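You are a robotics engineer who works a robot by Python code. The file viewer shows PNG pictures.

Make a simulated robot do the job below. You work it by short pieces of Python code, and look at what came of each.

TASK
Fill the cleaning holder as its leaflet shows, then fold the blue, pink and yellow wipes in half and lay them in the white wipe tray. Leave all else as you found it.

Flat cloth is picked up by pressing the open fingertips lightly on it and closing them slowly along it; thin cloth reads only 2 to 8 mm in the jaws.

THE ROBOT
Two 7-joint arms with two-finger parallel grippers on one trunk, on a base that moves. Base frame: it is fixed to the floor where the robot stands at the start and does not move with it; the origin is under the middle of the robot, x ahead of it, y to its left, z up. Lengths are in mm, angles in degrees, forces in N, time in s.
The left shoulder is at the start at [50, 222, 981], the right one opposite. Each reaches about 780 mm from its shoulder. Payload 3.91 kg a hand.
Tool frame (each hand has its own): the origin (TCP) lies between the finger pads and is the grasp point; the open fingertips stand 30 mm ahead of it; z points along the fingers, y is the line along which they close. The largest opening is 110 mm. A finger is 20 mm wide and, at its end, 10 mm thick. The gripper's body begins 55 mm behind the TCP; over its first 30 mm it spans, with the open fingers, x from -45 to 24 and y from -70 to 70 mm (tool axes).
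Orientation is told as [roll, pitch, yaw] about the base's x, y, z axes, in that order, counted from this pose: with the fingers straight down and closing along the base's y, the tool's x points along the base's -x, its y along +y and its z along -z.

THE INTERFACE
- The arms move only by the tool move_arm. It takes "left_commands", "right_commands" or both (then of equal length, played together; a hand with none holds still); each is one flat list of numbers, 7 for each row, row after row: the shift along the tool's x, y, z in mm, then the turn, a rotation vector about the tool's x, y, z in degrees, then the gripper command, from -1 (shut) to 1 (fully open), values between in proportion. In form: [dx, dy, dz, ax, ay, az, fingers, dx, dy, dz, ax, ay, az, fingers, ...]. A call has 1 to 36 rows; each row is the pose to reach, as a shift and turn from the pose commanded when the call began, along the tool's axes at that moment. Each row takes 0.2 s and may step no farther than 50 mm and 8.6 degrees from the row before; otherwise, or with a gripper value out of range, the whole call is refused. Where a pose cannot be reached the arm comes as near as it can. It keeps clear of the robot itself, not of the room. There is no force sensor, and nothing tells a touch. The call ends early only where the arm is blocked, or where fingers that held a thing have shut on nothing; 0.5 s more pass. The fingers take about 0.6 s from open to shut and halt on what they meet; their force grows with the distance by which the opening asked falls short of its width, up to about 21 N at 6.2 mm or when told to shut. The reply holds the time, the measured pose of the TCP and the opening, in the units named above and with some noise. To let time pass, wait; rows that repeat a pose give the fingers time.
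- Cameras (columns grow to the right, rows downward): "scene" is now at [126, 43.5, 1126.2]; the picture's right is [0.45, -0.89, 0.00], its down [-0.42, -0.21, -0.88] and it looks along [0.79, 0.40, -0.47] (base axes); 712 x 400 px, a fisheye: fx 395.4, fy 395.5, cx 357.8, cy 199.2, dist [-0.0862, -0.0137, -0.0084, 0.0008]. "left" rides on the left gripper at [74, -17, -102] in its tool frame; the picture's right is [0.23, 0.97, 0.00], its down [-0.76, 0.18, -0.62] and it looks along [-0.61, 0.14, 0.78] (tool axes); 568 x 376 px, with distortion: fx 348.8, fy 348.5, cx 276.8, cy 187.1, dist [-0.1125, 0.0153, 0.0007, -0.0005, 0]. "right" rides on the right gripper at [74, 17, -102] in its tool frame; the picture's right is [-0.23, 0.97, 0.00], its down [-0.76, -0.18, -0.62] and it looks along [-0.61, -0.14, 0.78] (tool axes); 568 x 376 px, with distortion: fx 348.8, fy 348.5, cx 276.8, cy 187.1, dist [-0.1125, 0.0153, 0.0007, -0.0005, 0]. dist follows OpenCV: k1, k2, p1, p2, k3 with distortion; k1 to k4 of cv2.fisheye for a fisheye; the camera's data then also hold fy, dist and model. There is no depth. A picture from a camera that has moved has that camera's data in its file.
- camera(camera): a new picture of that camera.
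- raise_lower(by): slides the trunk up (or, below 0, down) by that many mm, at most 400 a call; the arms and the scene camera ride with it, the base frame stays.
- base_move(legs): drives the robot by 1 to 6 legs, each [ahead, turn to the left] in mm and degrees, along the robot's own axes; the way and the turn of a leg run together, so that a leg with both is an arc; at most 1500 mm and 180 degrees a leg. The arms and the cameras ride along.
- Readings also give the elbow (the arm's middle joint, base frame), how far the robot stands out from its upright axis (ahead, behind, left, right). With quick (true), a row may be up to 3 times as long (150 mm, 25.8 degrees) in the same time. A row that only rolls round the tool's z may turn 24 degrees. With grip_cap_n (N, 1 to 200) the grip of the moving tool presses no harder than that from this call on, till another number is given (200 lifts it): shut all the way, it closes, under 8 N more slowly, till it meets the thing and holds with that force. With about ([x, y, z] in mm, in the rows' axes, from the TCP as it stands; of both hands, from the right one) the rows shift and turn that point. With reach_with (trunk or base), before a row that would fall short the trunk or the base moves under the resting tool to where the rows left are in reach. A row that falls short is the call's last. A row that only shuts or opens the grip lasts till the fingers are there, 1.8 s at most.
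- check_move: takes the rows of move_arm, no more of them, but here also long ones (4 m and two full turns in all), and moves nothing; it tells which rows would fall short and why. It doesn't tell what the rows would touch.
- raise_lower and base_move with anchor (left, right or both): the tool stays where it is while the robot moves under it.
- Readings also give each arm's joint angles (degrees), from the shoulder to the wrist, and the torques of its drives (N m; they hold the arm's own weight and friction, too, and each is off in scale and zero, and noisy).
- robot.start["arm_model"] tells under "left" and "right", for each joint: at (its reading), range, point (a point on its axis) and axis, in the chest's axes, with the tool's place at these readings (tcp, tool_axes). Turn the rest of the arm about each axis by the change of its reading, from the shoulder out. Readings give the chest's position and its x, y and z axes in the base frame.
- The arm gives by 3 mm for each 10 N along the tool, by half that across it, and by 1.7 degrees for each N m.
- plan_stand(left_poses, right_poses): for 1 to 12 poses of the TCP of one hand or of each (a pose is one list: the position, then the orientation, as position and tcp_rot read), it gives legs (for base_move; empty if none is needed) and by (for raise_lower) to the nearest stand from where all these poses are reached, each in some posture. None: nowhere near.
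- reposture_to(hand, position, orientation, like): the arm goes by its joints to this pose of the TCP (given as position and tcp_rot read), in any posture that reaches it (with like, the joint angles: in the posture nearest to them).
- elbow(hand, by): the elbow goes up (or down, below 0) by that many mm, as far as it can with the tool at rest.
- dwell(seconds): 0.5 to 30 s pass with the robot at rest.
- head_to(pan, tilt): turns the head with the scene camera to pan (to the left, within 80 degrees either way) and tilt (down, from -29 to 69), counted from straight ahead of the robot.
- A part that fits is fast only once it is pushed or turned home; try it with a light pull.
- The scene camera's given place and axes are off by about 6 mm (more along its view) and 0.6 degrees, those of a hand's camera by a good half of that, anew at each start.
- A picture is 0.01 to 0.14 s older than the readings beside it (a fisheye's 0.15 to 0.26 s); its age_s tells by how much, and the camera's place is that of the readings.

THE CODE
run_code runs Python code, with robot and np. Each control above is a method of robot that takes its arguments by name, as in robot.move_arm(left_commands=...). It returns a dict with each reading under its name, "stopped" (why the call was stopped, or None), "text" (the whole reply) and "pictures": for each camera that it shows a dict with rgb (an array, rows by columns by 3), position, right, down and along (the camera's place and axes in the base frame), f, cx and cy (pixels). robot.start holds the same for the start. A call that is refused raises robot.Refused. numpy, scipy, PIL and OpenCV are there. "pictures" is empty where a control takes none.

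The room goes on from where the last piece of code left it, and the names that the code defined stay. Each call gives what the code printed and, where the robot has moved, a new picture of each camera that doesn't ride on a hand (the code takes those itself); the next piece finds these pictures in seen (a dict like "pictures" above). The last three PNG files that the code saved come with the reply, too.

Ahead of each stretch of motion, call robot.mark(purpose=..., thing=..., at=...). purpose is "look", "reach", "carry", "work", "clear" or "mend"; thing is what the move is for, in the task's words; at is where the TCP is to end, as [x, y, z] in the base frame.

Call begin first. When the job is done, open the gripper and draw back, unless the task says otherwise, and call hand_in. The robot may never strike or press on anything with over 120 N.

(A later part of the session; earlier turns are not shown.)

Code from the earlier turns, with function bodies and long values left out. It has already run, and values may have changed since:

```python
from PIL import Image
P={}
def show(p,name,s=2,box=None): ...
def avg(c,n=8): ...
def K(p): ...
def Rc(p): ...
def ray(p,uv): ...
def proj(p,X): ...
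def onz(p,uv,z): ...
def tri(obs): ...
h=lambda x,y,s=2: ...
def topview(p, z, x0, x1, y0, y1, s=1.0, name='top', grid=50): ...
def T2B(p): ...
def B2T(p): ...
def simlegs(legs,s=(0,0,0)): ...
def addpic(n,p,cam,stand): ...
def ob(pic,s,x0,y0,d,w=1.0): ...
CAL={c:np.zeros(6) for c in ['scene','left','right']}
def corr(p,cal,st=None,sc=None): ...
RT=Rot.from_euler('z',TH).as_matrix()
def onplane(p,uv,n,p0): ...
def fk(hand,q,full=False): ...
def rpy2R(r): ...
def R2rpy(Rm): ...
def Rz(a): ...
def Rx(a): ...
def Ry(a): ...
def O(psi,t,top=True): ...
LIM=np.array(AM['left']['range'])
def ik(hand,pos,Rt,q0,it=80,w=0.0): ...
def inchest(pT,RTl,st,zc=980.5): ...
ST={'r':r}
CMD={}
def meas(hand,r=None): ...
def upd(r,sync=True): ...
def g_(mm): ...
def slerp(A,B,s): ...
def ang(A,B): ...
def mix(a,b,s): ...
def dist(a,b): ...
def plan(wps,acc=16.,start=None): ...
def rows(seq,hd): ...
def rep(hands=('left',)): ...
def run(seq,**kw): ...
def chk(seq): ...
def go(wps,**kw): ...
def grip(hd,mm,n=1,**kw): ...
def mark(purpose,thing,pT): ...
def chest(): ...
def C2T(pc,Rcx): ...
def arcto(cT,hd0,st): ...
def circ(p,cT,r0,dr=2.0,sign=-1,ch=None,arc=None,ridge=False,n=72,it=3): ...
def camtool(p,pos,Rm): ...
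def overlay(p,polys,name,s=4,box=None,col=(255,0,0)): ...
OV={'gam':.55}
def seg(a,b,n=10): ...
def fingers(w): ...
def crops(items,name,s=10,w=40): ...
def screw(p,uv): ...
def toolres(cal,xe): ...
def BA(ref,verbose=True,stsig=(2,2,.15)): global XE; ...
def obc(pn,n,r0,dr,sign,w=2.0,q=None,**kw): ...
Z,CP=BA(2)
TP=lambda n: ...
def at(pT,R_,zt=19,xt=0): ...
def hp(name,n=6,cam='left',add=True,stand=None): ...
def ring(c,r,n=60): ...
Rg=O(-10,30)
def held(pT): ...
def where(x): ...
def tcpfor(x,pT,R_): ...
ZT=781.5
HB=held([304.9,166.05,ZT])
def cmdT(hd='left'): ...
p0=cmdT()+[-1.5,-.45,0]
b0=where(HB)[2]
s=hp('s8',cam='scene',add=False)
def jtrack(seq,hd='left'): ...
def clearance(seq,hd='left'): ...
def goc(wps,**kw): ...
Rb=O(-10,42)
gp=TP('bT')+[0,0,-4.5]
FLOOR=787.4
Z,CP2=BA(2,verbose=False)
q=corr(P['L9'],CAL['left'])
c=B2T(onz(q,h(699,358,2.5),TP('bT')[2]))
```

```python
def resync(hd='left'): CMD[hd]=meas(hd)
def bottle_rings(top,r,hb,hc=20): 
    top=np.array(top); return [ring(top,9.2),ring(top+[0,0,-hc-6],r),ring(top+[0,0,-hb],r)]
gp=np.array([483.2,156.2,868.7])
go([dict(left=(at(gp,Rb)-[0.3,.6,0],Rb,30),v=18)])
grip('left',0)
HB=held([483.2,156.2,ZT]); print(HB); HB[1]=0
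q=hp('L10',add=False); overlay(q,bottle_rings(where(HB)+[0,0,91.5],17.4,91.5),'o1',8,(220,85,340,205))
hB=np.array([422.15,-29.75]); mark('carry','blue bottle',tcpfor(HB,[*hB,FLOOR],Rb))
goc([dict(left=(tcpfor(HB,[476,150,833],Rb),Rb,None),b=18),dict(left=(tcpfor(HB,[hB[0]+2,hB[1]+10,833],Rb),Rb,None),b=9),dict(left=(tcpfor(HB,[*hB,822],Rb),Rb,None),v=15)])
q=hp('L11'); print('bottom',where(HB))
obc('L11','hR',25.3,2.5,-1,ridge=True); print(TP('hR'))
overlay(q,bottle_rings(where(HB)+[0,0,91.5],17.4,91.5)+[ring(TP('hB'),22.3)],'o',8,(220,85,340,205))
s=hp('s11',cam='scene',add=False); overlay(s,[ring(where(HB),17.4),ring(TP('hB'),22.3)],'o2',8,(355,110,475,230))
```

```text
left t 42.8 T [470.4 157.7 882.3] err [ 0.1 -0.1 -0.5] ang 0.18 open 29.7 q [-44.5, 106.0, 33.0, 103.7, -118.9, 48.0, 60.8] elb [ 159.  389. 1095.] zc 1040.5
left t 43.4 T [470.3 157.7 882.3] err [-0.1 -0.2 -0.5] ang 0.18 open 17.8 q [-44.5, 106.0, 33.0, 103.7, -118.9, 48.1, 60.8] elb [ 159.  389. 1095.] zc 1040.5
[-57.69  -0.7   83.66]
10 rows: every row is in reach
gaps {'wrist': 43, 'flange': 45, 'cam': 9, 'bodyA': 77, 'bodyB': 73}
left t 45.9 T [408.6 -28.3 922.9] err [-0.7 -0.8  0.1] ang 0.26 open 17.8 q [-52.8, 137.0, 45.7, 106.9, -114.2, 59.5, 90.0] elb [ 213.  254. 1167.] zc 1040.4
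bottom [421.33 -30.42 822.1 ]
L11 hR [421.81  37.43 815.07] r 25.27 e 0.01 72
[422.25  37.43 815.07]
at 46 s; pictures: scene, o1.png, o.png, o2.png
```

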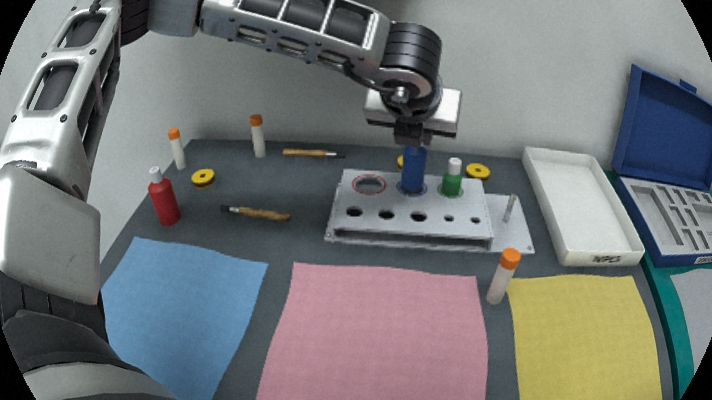

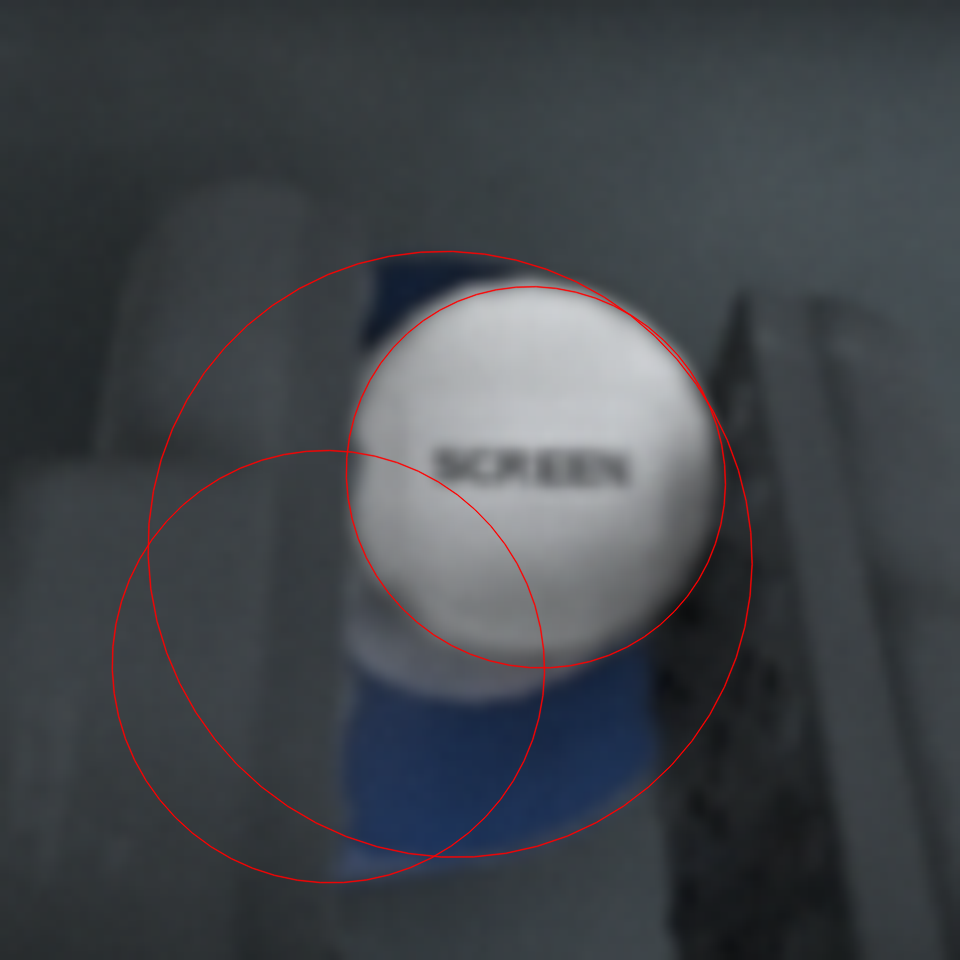

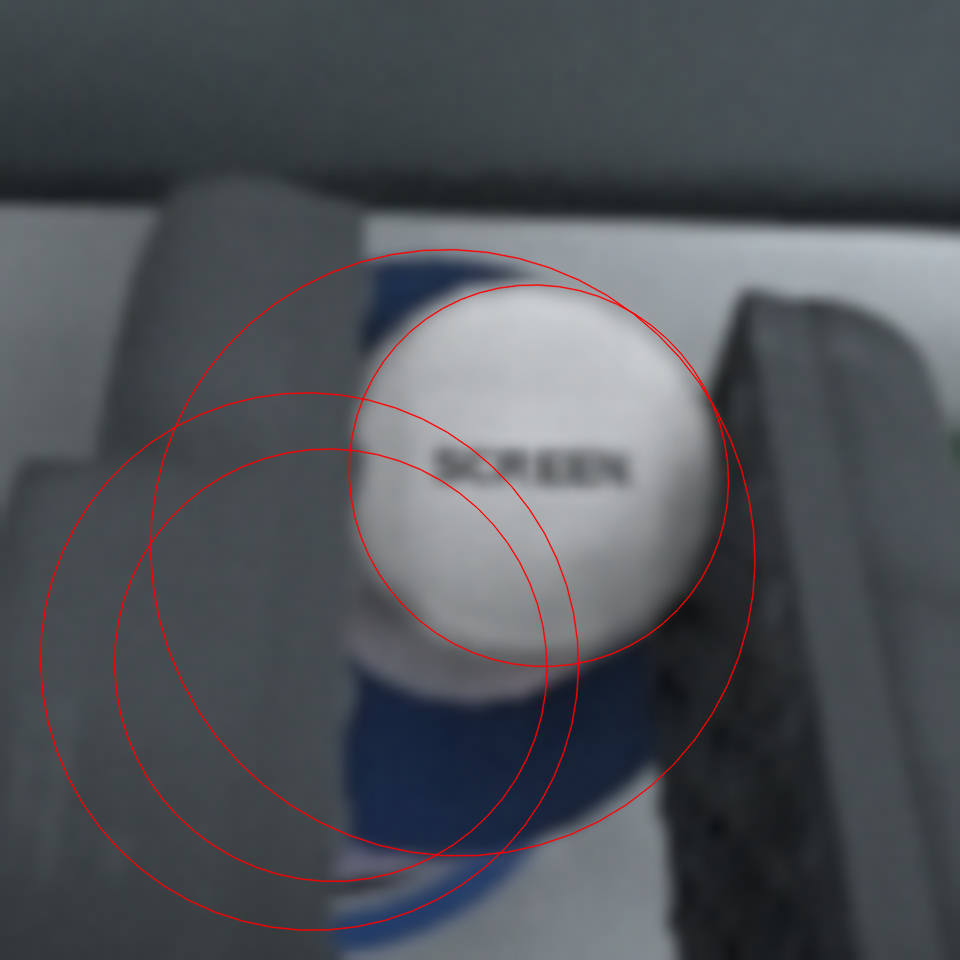

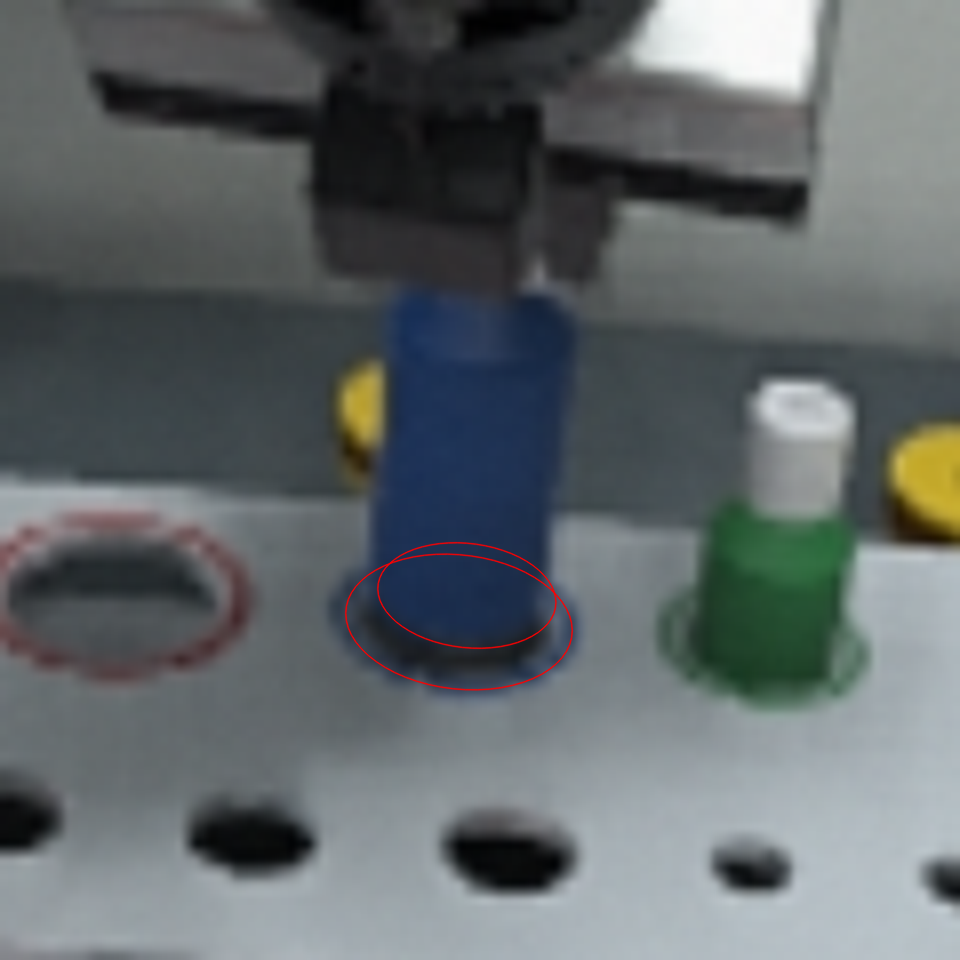

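```python
def insert(dxy,R_,zb,extra=1.2,v1=6,v2=13):
    p0=cmdT()+[dxy[0],dxy[1],0]; b0=where(HB)[2]
    go([dict(left=(p0+[0,0,-2],R_,None),v=v1,b=1.5),dict(left=(p0+[0,0,-13],R_,None),v=v1+1,b=2),dict(left=(p0+[0,0,zb-extra-b0],R_,None),v=v2)])
    print('bottom',where(HB))
insert([.25,.65],Rb,FLOOR)
q=hp('L12',add=False); overlay(q,bottle_rings(where(HB)+[0,0,91.5],17.4,91.5)+[ring(TP('hB'),22.3)],'o',8,(220,85,340,205))
```

```text
left t 47.1 T [409.5 -26.8 888.2] err [0.1 0.  1.3] ang 0.18 open 17.8 q [-56.9, 137.4, 43.9, 107.1, -120.0, 57.3, 94.9] elb [ 220.  249. 1153.] zc 1040.5
bottom [422.64 -29.   787.44]
at 47 s; pictures: scene, o.png
```

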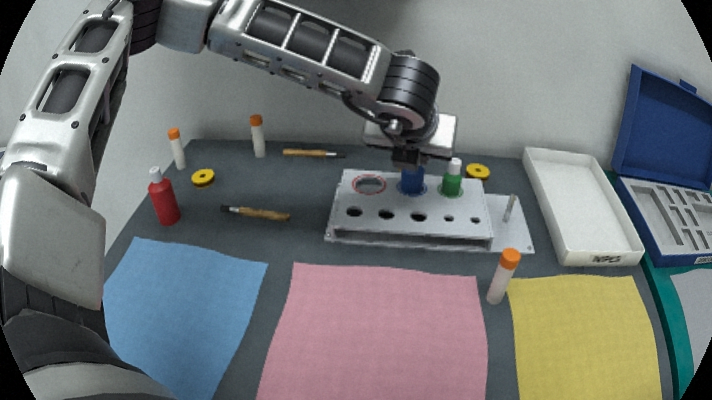

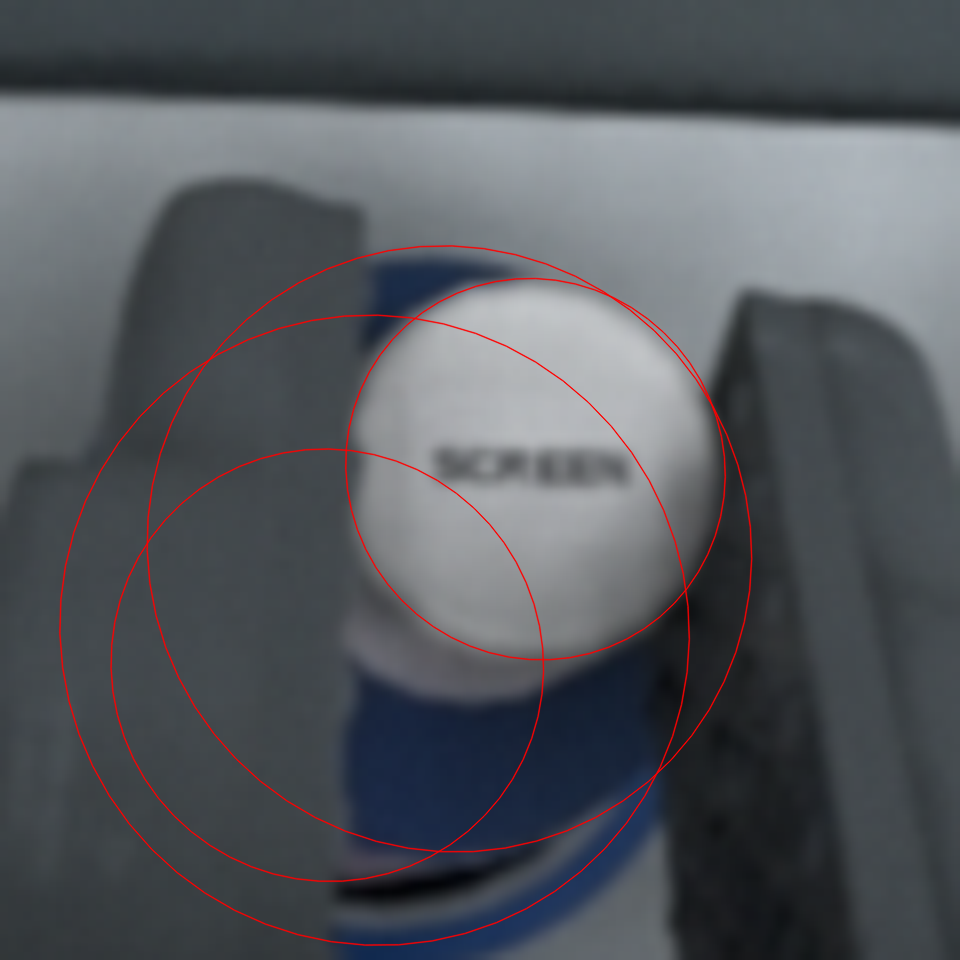

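```python
def ikT(pT,R_,seed,hd='left',w=0):
    c,M=chest(); return ik(hd,M.T@(T2B(pT)-c),M.T@RT@R_,seed,w=w)
def fkT(q,hd='left'):
    c,M=chest(); p_,R_,pts,_=fk(hd,q,True); return B2T(c+M@p_),RT.T@M@R_,B2T(pts@M.T+c)
def family(pT,R_,hd='left',n=60):
    rng=np.random.default_rng(0); out=[]
    for k in range(n):
        q,e,_=ikT(pT,R_,LIM[:,0]+rng.random(7)*(LIM[:,1]-LIM[:,0]),hd)
        if e<.2: out.append(q)
    return out
Rr=O(5,42); gp=TP('rT')+[0,0,-4.5]
pre=at(gp,Rr)+[-10,0,40]
pA=np.array([360,10,945.]); qA,e,_=ikT(pA,Rb,ST['r']['left_joint angles']); print(qA,e)
for q in sorted(family(pre,Rr,n=150),key=lambda q:q[1]):
    if q[5]>0:
        path=[fkT(qA+(q-qA)*s) for s in np.linspace(0,1,21)]; X=np.array([p[0] for p in path])
        print(q.round(0),'elbow',path[-1][2][3].round(0),'min',X.min(0).round(0),'max',X.max(0).round(0))
```

```text
[ -43.4   128.58   43.58  121.17 -114.4    65.69   91.81] 2.382601749568083e-06
[ 96.   3.  86. 128. 125.  93. -95.] elbow [ 225.   64. 1074.] min [-94.  10. 885.] max [ 360.  477. 1233.]
[ 119.    3.   97.  128.  116.   73. -107.] elbow [ 197.   84. 1180.] min [-137.   10.  859.] max [ 360.  468. 1272.]
[ 119.    3.   98.  128.  115.   72. -107.] elbow [ 196.   85. 1184.] min [-139.   10.  859.] max [ 360.  468. 1274.]
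[ 123.    4.   99.  128.  114.   69. -109.] elbow [ 190.   92. 1198.] min [-146.   10.  855.] max [ 360.  467. 1281.]
[ 125.    4.  100.  128.  114.   67. -110.] elbow [ 186.   96. 1206.] min [-151.   10.  853.] max [ 360.  466. 1285.]
[ 75.   6.  77. 128. 138. 110. -81.] elbow [225.  82. 970.] min [-59.  10. 908.] max [ 360.  491. 1204.]
[ 69.   8.  74. 128. 143. 114. -75.] elbow [220.  95. 939.] min [-49.  10. 913.] max [ 360.  497. 1200.]
[ 69.   8.  74. 128. 143. 114. -75.] elbow [220.  95. 939.] min [-49.  10. 913.] max [ 360.  497. 1200.]
[ 69.   8.  74. 128. 143. 114. -75.] elbow [220.  95. 939.] min [-49.  10. 913.] max [ 360.  497. 1200.]
[ 69.   8.  74. 128. 143. 114. -75.] elbow [219.  95. 939.] min [-49.  10. 913.] max [ 360.  497. 1200.]
[ 157.   14.  113.  128.  108.   35. -125.] elbow [  98.  202. 1300.] min [-226.    8.  799.] max [ 360.  467. 1341.]
[ 169.   19.  116.  128.  109.   23. -134.] elbow [  62.  250. 1309.] min [-255.    4.  780.] max [ 360.  469. 1357.]
[   0.   37.   62.  128. -143.  114.    3.] elbow [ 57. 343. 813.] min [316.  10. 929.] max [ 399.  363. 1058.]
[   0.   37.   62.  128. -143.  114.    3.] elbow [ 57. 343. 813.] min [316.  10. 929.] max [ 399.  363. 1058.]
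[   0.   37.   62.  128. -143.  114.    3.] elbow [ 57. 343. 813.] min [316.  10. 929.] max [ 399.  363. 1058.]
[  -1.   37.   62.  128. -142.  113.    4.] elbow [ 54. 347. 815.] min [316.  10. 929.] max [ 399.  362. 1056.]
[  -7.   40.   63.  128. -138.  110.    9.] elbow [ 39. 366. 824.] min [316.  10. 929.] max [ 397.  362. 1044.]
[  -9.   41.   64.  128. -137.  109.   10.] elbow [ 34. 373. 828.] min [316.  10. 929.] max [ 396.  362. 1039.]
[  -9.   41.   64.  128. -136.  108.   11.] elbow [ 32. 375. 829.] min [316.  10. 929.] max [ 396.  362. 1038.]
[ -11.   41.   64.  128. -136.  108.   11.] elbow [ 30. 378. 831.] min [316.  10. 929.] max [ 396.  362. 1036.]
[ -12.   42.   64.  128. -135.  107.   12.] elbow [ 26. 383. 834.] min [316.  10. 929.] max [ 395.  362. 1032.]
[ -13.   42.   65.  128. -134.  106.   13.] elbow [ 24. 386. 836.] min [316.  10. 929.] max [ 395.  362. 1031.]
[ -22.   45.   67.  128. -130.  101.   18.] elbow [  5. 409. 856.] min [316.  10. 929.] max [ 392.  362. 1014.]
[ -33.   48.   71.  128. -125.   94.   23.] elbow [-14. 431. 881.] min [316.  10. 929.] max [389. 362. 996.]
[ -45.   51.   76.  128. -121.   87.   28.] elbow [-33. 451. 914.] min [316.  10. 929.] max [384. 362. 975.]
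[ -47.   51.   76.  128. -121.   86.   28.] elbow [-35. 453. 919.] min [316.  10. 929.] max [384. 362. 973.]
[ -58.   52.   81.  128. -118.   80.   32.] elbow [-47. 465. 950.] min [316.  10. 929.] max [379. 362. 956.]
[ -65.   53.   85.  128. -117.   76.   34.] elbow [-54. 470. 969.] min [316.  10. 929.] max [376. 362. 946.]
[ 105.  127.  -91.  128. -115.   70.   37.] elbow [-61. 476. 997.] min [314.  10. 929.] max [ 396.  395. 1072.]
[ 100.  127.  -88.  128. -114.   68.   38.] elbow [ -64.  477. 1011.] min [315.  10. 929.] max [ 396.  389. 1065.]
[ 107.  127.  -92.  128. -115.   71.   36.] elbow [-60. 475. 991.] min [313.  10. 929.] max [ 396.  398. 1075.]
[ 111.  127.  -94.  128. -116.   74.   35.] elbow [-57. 473. 979.] min [311.  10. 929.] max [ 396.  404. 1081.]
[ 123.  128.  -99.  128. -118.   80.   32.] elbow [-46. 464. 946.] min [303.  10. 929.] max [ 396.  422. 1099.]
[ 127.  128. -101.  128. -119.   82.   30.] elbow [-42. 460. 936.] min [299.  10. 929.] max [ 396.  429. 1105.]
[ 131.  129. -103.  128. -120.   84.   29.] elbow [-38. 456. 926.] min [295.  10. 929.] max [ 397.  435. 1110.]
[ 140.  130. -106.  128. -123.   90.   26.] elbow [-26. 444. 901.] min [284.  10. 929.] max [ 397.  452. 1125.]
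[ 141.  131. -107.  128. -123.   91.   25.] elbow [-24. 441. 897.] min [282.  10. 929.] max [ 397.  455. 1128.]
[ 156.  134. -113.  128. -129.  100.   19.] elbow [  2. 412. 859.] min [255.  10. 929.] max [ 397.  488. 1158.]
[ 157.  134. -113.  128. -129.  100.   19.] elbow [  3. 411. 858.] min [255.  10. 929.] max [ 397.  489. 1158.]
[ 158.  135. -113.  128. -130.  101.   18.] elbow [  5. 408. 855.] min [252.  10. 929.] max [ 397.  492. 1161.]
[  37.  139.  -64.  128. -109.   25.   60.] elbow [ -50.  423. 1215.] min [316.  10. 929.] max [387. 362. 962.]
[  26.  144.  -62.  128. -114.   16.   70.] elbow [ -33.  392. 1251.] min [316.  10. 929.] max [385. 362. 945.]
at 47 s; pictures: none, as the robot has not moved
```

```python
mark('clear','blue bottle',cmdT()+[-10,0,30])
grip('left',38)
mark('reach','red bottle',at(gp,Rr))
pre=at(gp,Rr)+[-8,0,28]
goc([dict(left=(cmdT()+[-22,0,38],Rb,38),b=18),dict(left=(pre+[-12,-40,12],Rr,42),b=20),dict(left=(pre,Rr,42))])
ez=ST['r']['left_elbow'][2]; print(ez)
r=robot.elbow(hand='left',by=float(1050-ez)); ST['r']=r; rep(); 
q=hp('L13'); print(TP('rT'),circ(q,TP('rT'),9.6,3,-1))
overlay(q,bottle_rings(TP('rT'),20.4,98),'o',2.5)
```

```text
left t 47.8 T [409.  -26.7 886.7] err [-0.4  0.1 -0.2] ang 0.26 open 38.0 q [-57.1, 137.4, 43.9, 107.2, -120.3, 57.3, 95.2] elb [ 221.  248. 1153.] zc 1040.4
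14 rows: every row is in reach
gaps {'wrist': 109, 'flange': 105, 'cam': 43, 'bodyA': 124, 'bodyB': 116}
left t 51.0 T [318.1 361.9 916.3] err [ 0.4  0.  -0.7] ang 0.21 open 40.9 q [-33.4, 46.6, 68.9, 127.6, -126.7, 91.9, 22.5] elb [-20. 429. 878.] zc 1040.9
878.0
left t 52.3 T [318.  361.7 916.8] err [ 0.3 -0.3 -0.2] ang 0.21 open 40.9 q [-64.6, 52.2, 81.8, 127.7, -118.2, 73.9, 34.1] elb [-55. 470. 966.] zc 1040.3
[338.36 363.03 879.36] (array([339.29, 363.93, 879.36]), np.float64(9.847987932938286), np.float64(1.3449692033645233), 72)
at 52 s; pictures: scene, o.png
```

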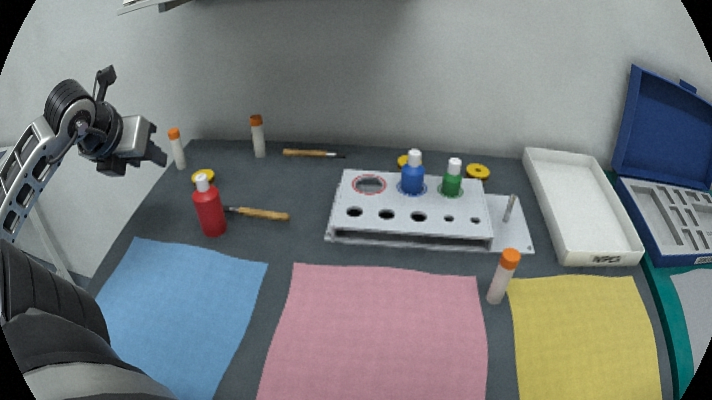

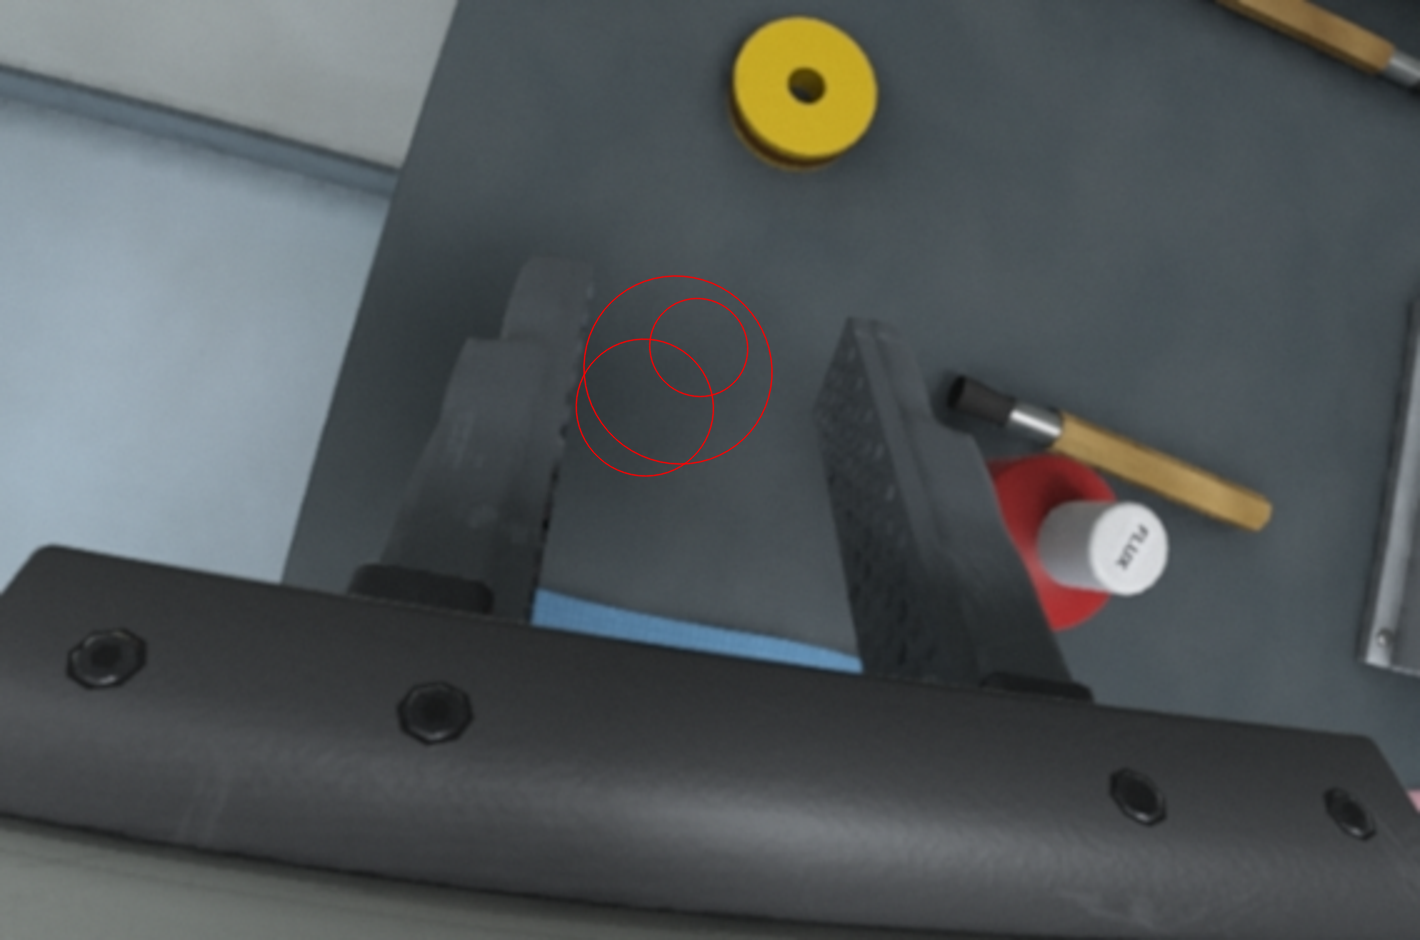

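```python
s=hp('s13',cam='scene',add=False)
X,e=tri([(q,h(1128,548,2.5)),(s,(201.3,178.3))]); print(B2T(X),e)
c=B2T(onz(q,h(1128,548,2.5),879.5)); print(c)
print('br1',B2T(onz(q,h(952,392,2.5),789)),B2T(onz(q,h(1268,515,2.5),789)),TP('br1tip'),TP('br1end'),'d1',B2T(onz(q,h(806,85,2.5),795)),TP('d1'))
d=np.abs(P['s13']['rgb'].astype(int)-P['s11']['rgb'].astype(int)).max(2); Image.fromarray(np.clip(d*3,0,255).astype(np.uint8)).resize((1424,800)).save('d.png')
overlay(s,bottle_rings(c,20.4,98),'o2',8,(160,150,280,250))
overlay(q,bottle_rings(c,20.4,98),'o',8,(380,165,490,275))
qA=np.array(ST['r']['left_joint angles'])
for Rr_ in (O(0,42),O(-10,30)):
  pre=at(c+[0,0,-4.5],Rr_)+[-8,0,45]
  for q_ in sorted(family(pre,Rr_,n=150),key=lambda q:q[0]):
    if q_[5]>0 and q_[4]<0 and q_[0]>-30:
        path=[fkT(qA+(q_-qA)*s_) for s_ in np.linspace(0,1,21)]; X=np.array([p[0] for p in path])
        print(q_.round(0),'elbow',path[-1][2][3].round(0),'min',X.min(0).round(0),'max',X.max(0).round(0))
  print()
```

```text
[323.51 266.67 878.03] [[-1.1, 0.7], [0.3, -0.3]]
[323.81 267.17 879.5 ]
br1 [367.42 273.66 789.  ] [359.82 150.   789.  ] [367.4  273.24 788.87] [359.1  152.24 788.95] d1 [444.08 342.35 795.  ] [444.66 342.43 794.86]
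[ -25.   54.   57.  139. -127.  100.   37.] elbow [ 25. 427. 888.] min [303. 267. 913.] max [318. 361. 934.]
[ -18.   51.   53.  139. -130.  104.   34.] elbow [ 34. 411. 869.] min [303. 267. 912.] max [318. 361. 934.]
[ -11.   47.   51.  139. -133.  109.   29.] elbow [ 45. 390. 849.] min [303. 267. 910.] max [318. 361. 934.]
[  -8.   45.   50.  139. -134.  111.   28.] elbow [ 49. 381. 842.] min [303. 267. 909.] max [318. 361. 934.]
[  -8.   45.   50.  139. -134.  111.   27.] elbow [ 50. 381. 842.] min [303. 267. 909.] max [318. 361. 934.]
[  -8.   45.   49.  139. -135.  111.   27.] elbow [ 50. 380. 841.] min [303. 267. 909.] max [318. 361. 934.]
[  -3.   42.   48.  139. -137.  114.   24.] elbow [ 58. 363. 830.] min [303. 267. 908.] max [318. 361. 934.]
[  -3.   42.   48.  139. -137.  114.   24.] elbow [ 58. 363. 830.] min [303. 267. 908.] max [318. 361. 934.]
[  -3.   42.   48.  139. -137.  114.   24.] elbow [ 58. 363. 830.] min [303. 267. 908.] max [318. 361. 934.]
[  -3.   42.   48.  139. -137.  114.   24.] elbow [ 58. 363. 830.] min [303. 267. 908.] max [318. 361. 934.]
[  -3.   42.   48.  139. -137.  114.   24.] elbow [ 58. 363. 830.] min [303. 267. 908.] max [318. 361. 934.]
[  -3.   42.   48.  139. -137.  114.   24.] elbow [ 58. 363. 830.] min [303. 267. 908.] max [318. 361. 934.]
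[  -3.   42.   48.  139. -137.  114.   24.] elbow [ 58. 363. 830.] min [303. 267. 908.] max [318. 361. 934.]
[  40.  131.  -52.  139. -116.   42.   72.] elbow [ -27.  438. 1189.] min [303.  82. 908.] max [350. 361. 934.]
[  97.  118.  -86.  139. -117.   73.   54.] elbow [ -17.  477. 1027.] min [303. 102. 905.] max [349. 361. 973.]
[  98.  118.  -86.  139. -118.   73.   54.] elbow [ -16.  477. 1025.] min [303. 102. 905.] max [349. 361. 974.]
[ 108.  118.  -94.  139. -119.   78.   51.] elbow [ -11.  474. 1002.] min [303. 104. 905.] max [349. 361. 983.]
[ 111.  118.  -95.  139. -119.   79.   51.] elbow [-10. 473. 996.] min [303. 105. 905.] max [349. 361. 986.]
[ 115.  118.  -98.  139. -119.   80.   50.] elbow [ -8. 471. 987.] min [303. 106. 905.] max [350. 361. 990.]
[ 123.  119. -103.  139. -120.   84.   48.] elbow [ -3. 467. 969.] min [303. 110. 906.] max [350. 361. 999.]
[ 132.  120. -110.  139. -122.   88.   45.] elbow [  3. 459. 947.] min [303. 113. 907.] max [ 351.  361. 1011.]
[ 135.  121. -112.  139. -122.   90.   44.] elbow [  6. 456. 938.] min [303. 115. 907.] max [ 352.  361. 1015.]
[ 140.  122. -115.  139. -123.   92.   43.] elbow [  9. 451. 927.] min [303. 118. 907.] max [ 353.  361. 1021.]
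[ 151.  125. -121.  139. -126.   98.   39.] elbow [ 21. 434. 898.] min [303. 127. 908.] max [ 355.  361. 1041.]
[ 159.  128. -125.  139. -128.  102.   35.] elbow [ 29. 419. 878.] min [301. 132. 909.] max [ 357.  361. 1054.]
[ 161.  129. -126.  139. -129.  103.   34.] elbow [ 32. 414. 872.] min [300. 134. 909.] max [ 357.  361. 1059.]

[ -27.   62.   60.  129. -111.  103.   29.] elbow [ 44. 440. 925.] min [306. 269. 913.] max [318. 361. 936.]
[ -21.   60.   56.  129. -113.  106.   28.] elbow [ 52. 430. 910.] min [306. 269. 912.] max [318. 361. 936.]
[ -14.   58.   53.  129. -115.  110.   26.] elbow [ 59. 419. 896.] min [306. 269. 910.] max [318. 361. 936.]
[ -11.   56.   51.  129. -117.  112.   25.] elbow [ 64. 411. 888.] min [306. 269. 909.] max [318. 361. 936.]
[  -8.   55.   50.  129. -118.  114.   24.] elbow [ 68. 405. 882.] min [306. 269. 908.] max [318. 361. 936.]
[  -8.   55.   50.  129. -118.  114.   24.] elbow [ 68. 405. 881.] min [306. 269. 908.] max [318. 361. 936.]
[  -8.   55.   50.  129. -118.  114.   24.] elbow [ 68. 405. 881.] min [306. 269. 908.] max [318. 361. 936.]
[  -8.   55.   50.  129. -118.  114.   24.] elbow [ 68. 405. 881.] min [306. 269. 908.] max [318. 361. 936.]
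[  -8.   55.   50.  129. -118.  114.   24.] elbow [ 68. 405. 881.] min [306. 269. 908.] max [318. 361. 936.]
[  -8.   55.   50.  129. -118.  114.   24.] elbow [ 68. 405. 881.] min [306. 269. 908.] max [318. 361. 936.]
[  -8.   55.   50.  129. -118.  114.   24.] elbow [ 68. 405. 881.] min [306. 269. 908.] max [318. 361. 936.]
[  -8.   55.   50.  129. -118.  114.   24.] elbow [ 68. 405. 881.] min [306. 269. 908.] max [318. 361. 936.]
[  -8.   55.   50.  129. -118.  114.   24.] elbow [ 68. 405. 881.] min [306. 269. 908.] max [318. 361. 936.]
[ 16. 146. -44. 129. -66.  22.  27.] elbow [  -6.  361. 1274.] min [281.  60. 868.] max [342. 361. 936.]
[ 29. 136. -45. 129. -80.  36.  36.] elbow [ -15.  411. 1226.] min [306.  77. 894.] max [344. 361. 936.]
[ 35. 132. -46. 129. -84.  42.  37.] elbow [ -16.  430. 1201.] min [306.  84. 903.] max [345. 361. 936.]
[ 43. 127. -48. 129. -87.  49.  38.] elbow [ -16.  446. 1173.] min [306.  91. 903.] max [346. 361. 936.]
[  96.  113.  -80.  129. -100.   79.   36.] elbow [   5.  474. 1034.] min [306. 110. 902.] max [348. 361. 967.]
[ 101.  113.  -84.  129. -101.   81.   36.] elbow [   8.  473. 1023.] min [306. 111. 902.] max [348. 361. 972.]
[ 113.  113.  -92.  129. -103.   85.   35.] elbow [  14.  470. 1002.] min [306. 112. 902.] max [349. 361. 982.]
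[ 113.  113.  -93.  129. -103.   85.   35.] elbow [  14.  470. 1002.] min [306. 112. 902.] max [349. 361. 982.]
[ 113.  113.  -93.  129. -103.   85.   35.] elbow [  14.  470. 1001.] min [306. 112. 902.] max [349. 361. 982.]
[ 121.  113.  -99.  129. -104.   89.   34.] elbow [ 19. 466. 987.] min [306. 114. 902.] max [350. 361. 989.]
[ 124.  113. -101.  129. -105.   90.   34.] elbow [ 21. 465. 981.] min [306. 115. 902.] max [350. 361. 993.]
[ 133.  114. -107.  129. -106.   93.   33.] elbow [ 27. 460. 965.] min [306. 118. 903.] max [ 351.  361. 1002.]
[ 140.  115. -112.  129. -108.   97.   32.] elbow [ 33. 453. 950.] min [306. 120. 903.] max [ 352.  361. 1011.]
[ 155.  119. -121.  129. -112.  104.   29.] elbow [ 46. 437. 920.] min [306. 129. 905.] max [ 355.  361. 1030.]
[ 159.  120. -123.  129. -113.  106.   28.] elbow [ 51. 431. 912.] min [306. 132. 906.] max [ 356.  361. 1036.]
[ 164.  122. -126.  129. -115.  109.   27.] elbow [ 57. 422. 900.] min [305. 136. 907.] max [ 358.  361. 1045.]
[ 164.  122. -126.  129. -115.  109.   27.] elbow [ 57. 422. 900.] min [305. 137. 907.] max [ 358.  361. 1046.]
at 52 s; pictures: d.png, o2.png, o.png
```

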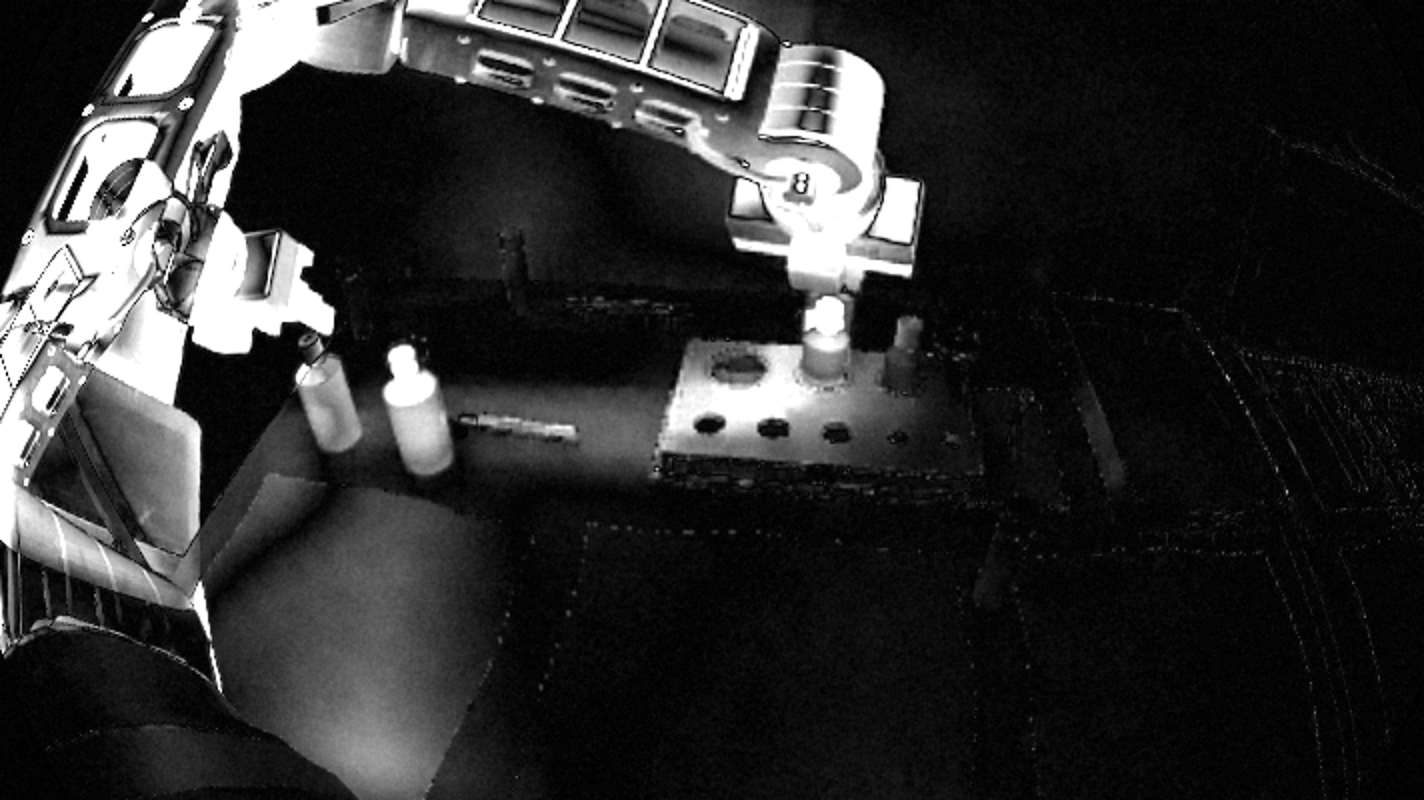

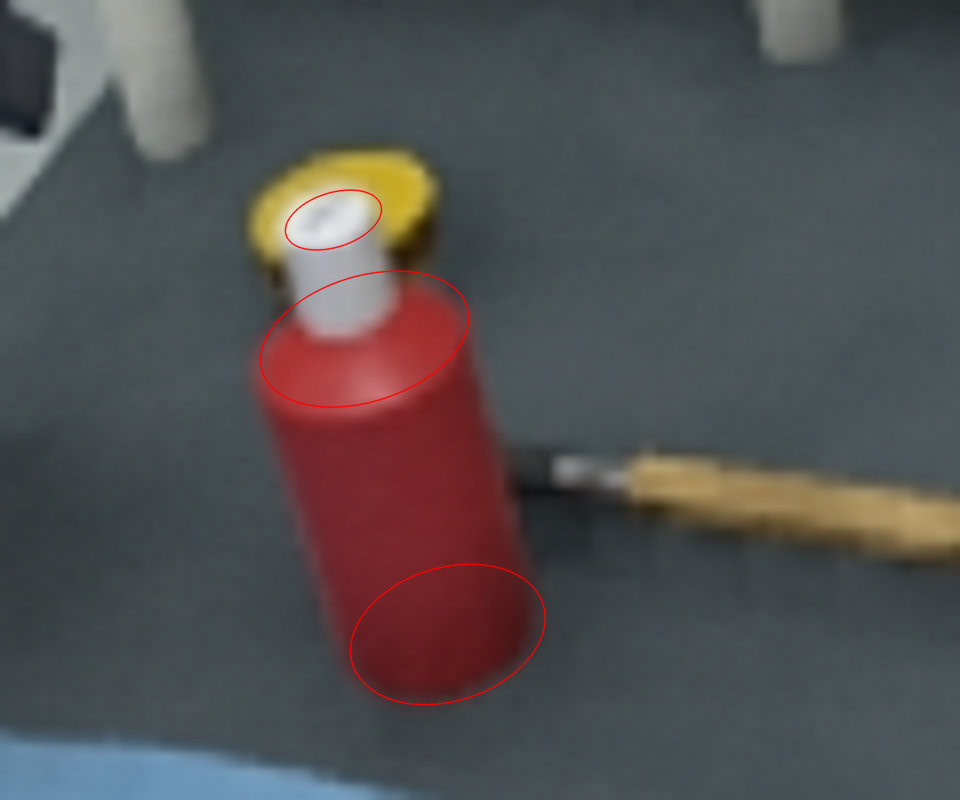

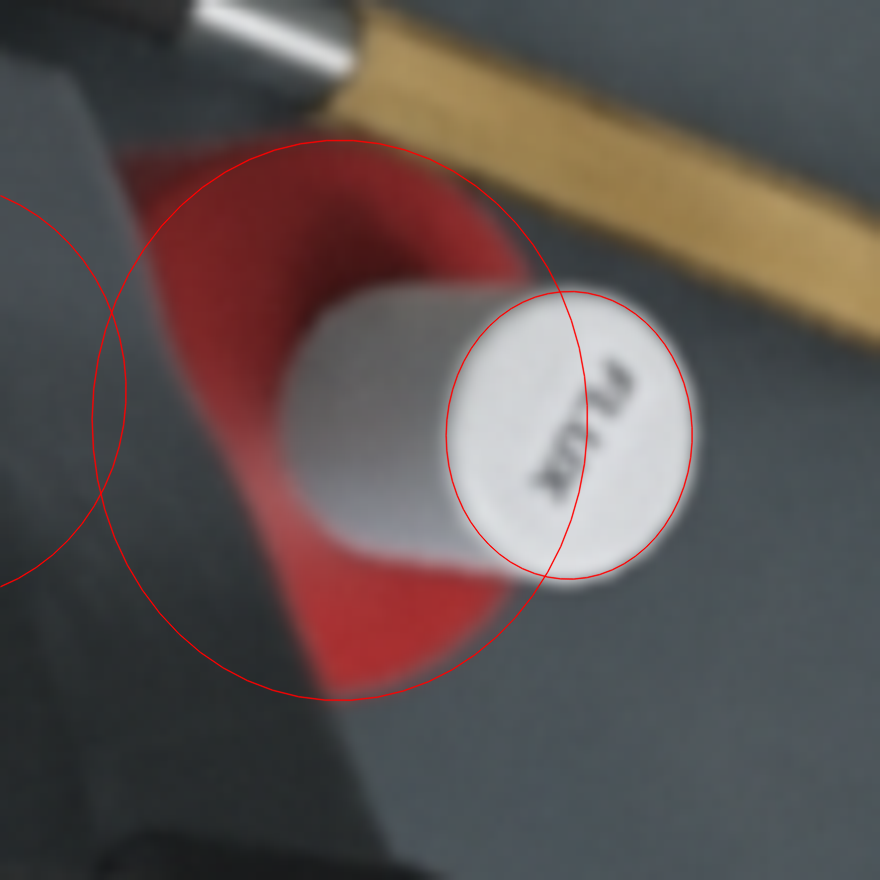

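```python
Rr=O(-20,43); gp=np.array([323.7,267.0,874.8])
mark('reach','red bottle',at(gp,Rr))
pre=at(gp,Rr)+[-7,2,30]
goc([dict(left=(pre+[0,25,6],O(-14,43),42),b=15),dict(left=(pre,Rr,42))])
q=hp('L14',add=False); c=np.array([323.7,267,879.3]); print(circ(q,c,9.4,2,-1,arc=(-100,30)))
overlay(q,bottle_rings(c,20.2,98),'o',8,(215,95,335,215))
```

```text
7 rows: every row is in reach
gaps {'wrist': 181, 'flange': 164, 'cam': 101, 'bodyA': 172, 'bodyB': 171}
left t 54.1 T [304.2 272.8 918.1] err [-0.3 -0.6 -0.6] ang 0.18 open 40.9 q [-45.8, 50.9, 70.5, 133.6, -110.2, 78.3, 14.7] elb [-31. 451. 916.] zc 1041.2
(array([323.94, 268.02, 879.3 ]), np.float64(9.366169585550626), np.float64(0.006118617610717081), 72)
at 54 s; pictures: scene, o.png
```

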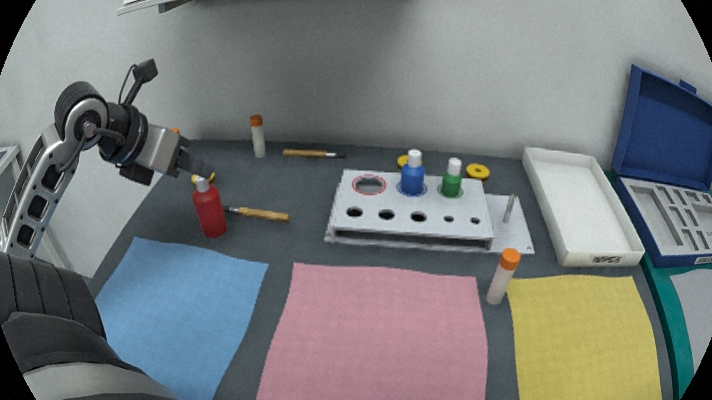

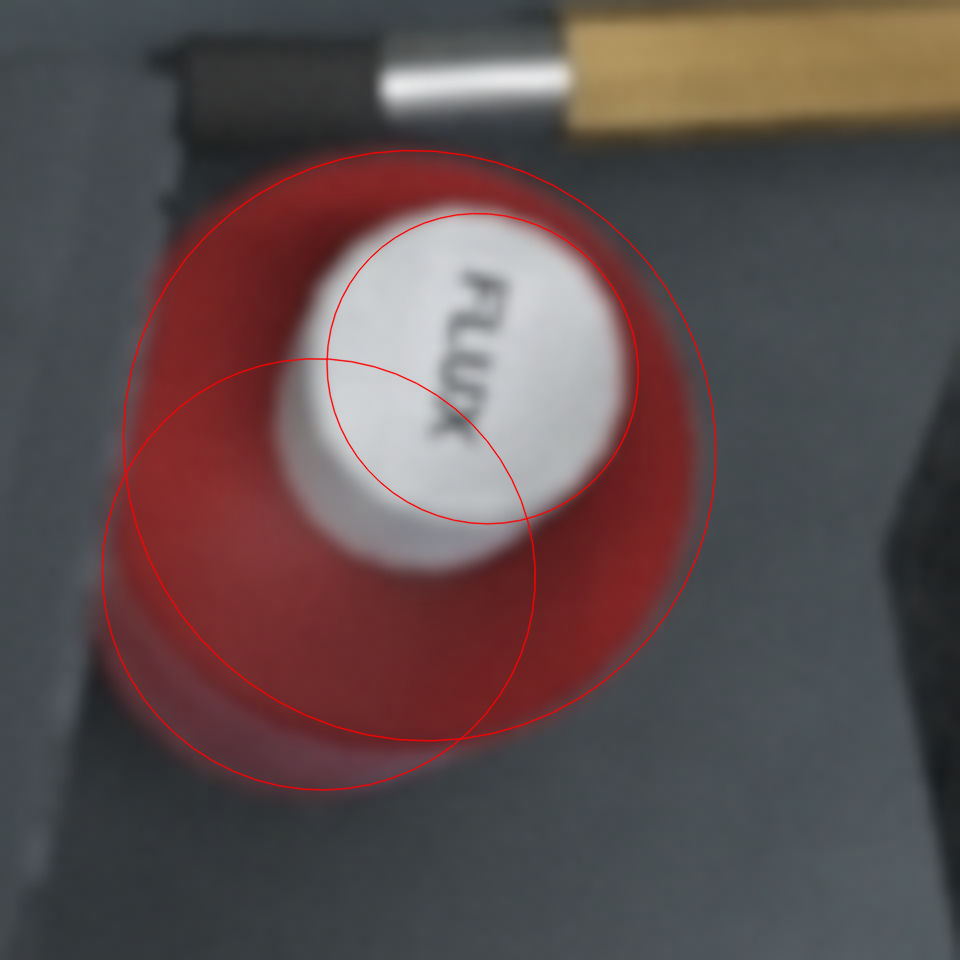

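```python
gp=np.array([323.9,268.0,874.8])
go([dict(left=(at(gp,Rr)+[.2,.4,.3],Rr,30),v=18)])
grip('left',0)
HB=held([323.9,268.0,ZT]); print(HB); HB[1]=0
q=hp('L15',add=False); overlay(q,bottle_rings(where(HB)+[0,0,97.8],20.2,97.8),'o1',8,(220,85,340,215))
assert 15<ST['r']['left_opening']<21
Rh=O(-10,43)
hR=np.array([421.9,37.3]); mark('carry','red bottle',tcpfor(HB,[*hR,FLOOR],Rh))
goc([dict(left=(tcpfor(HB,[323,262,830],Rr),Rr,None),b=20),dict(left=(tcpfor(HB,[hR[0]-6,hR[1]+10,828],Rh),Rh,None),b=6),dict(left=(tcpfor(HB,[*hR,821],Rh),Rh,None),v=15)])
q=hp('L16',add=False); print('bottom',where(HB))
overlay(q,bottle_rings(where(HB)+[0,0,97.8],20.2,97.8)+[ring(TP('hR'),25.3),ring(TP('h1'),12),ring(TP('h2'),12),ring(TP('hB'),22.3)],'o',4,(150,70,480,300))
s=hp('s16',cam='scene',add=False); overlay(s,[ring(where(HB),20.2),ring(TP('hR'),25.3)],'o2',8,(315,105,435,225))
```

```text
left t 55.1 T [311.9 273.3 888.3] err [-0.   0.5 -0.7] ang 0.13 open 29.7 q [-46.2, 49.0, 64.6, 132.1, -114.4, 73.1, 13.1] elb [-39. 448. 909.] zc 1041.2
left t 55.7 T [311.8 273.4 888.4] err [-0.1  0.6 -0.6] ang 0.13 open 17.8 q [-46.2, 49.0, 64.6, 132.1, -114.4, 73.1, 13.1] elb [-39. 448. 909.] zc 1041.2
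[-63.4    0.83  87.08]
11 rows: every row is in reach
gaps {'wrist': 92, 'flange': 87, 'cam': 24, 'bodyA': 106, 'bodyB': 97}
left t 58.4 T [409.3  39.8 927.6] err [ 0.2  0.3 -0.3] ang 0.3 open 17.8 q [-49.3, 121.4, 45.2, 114.5, -119.4, 61.8, 82.9] elb [ 193.  328. 1139.] zc 1040.6
bottom [422.01  37.01 820.68]
at 58 s; pictures: scene, o1.png, o.png, o2.png
```

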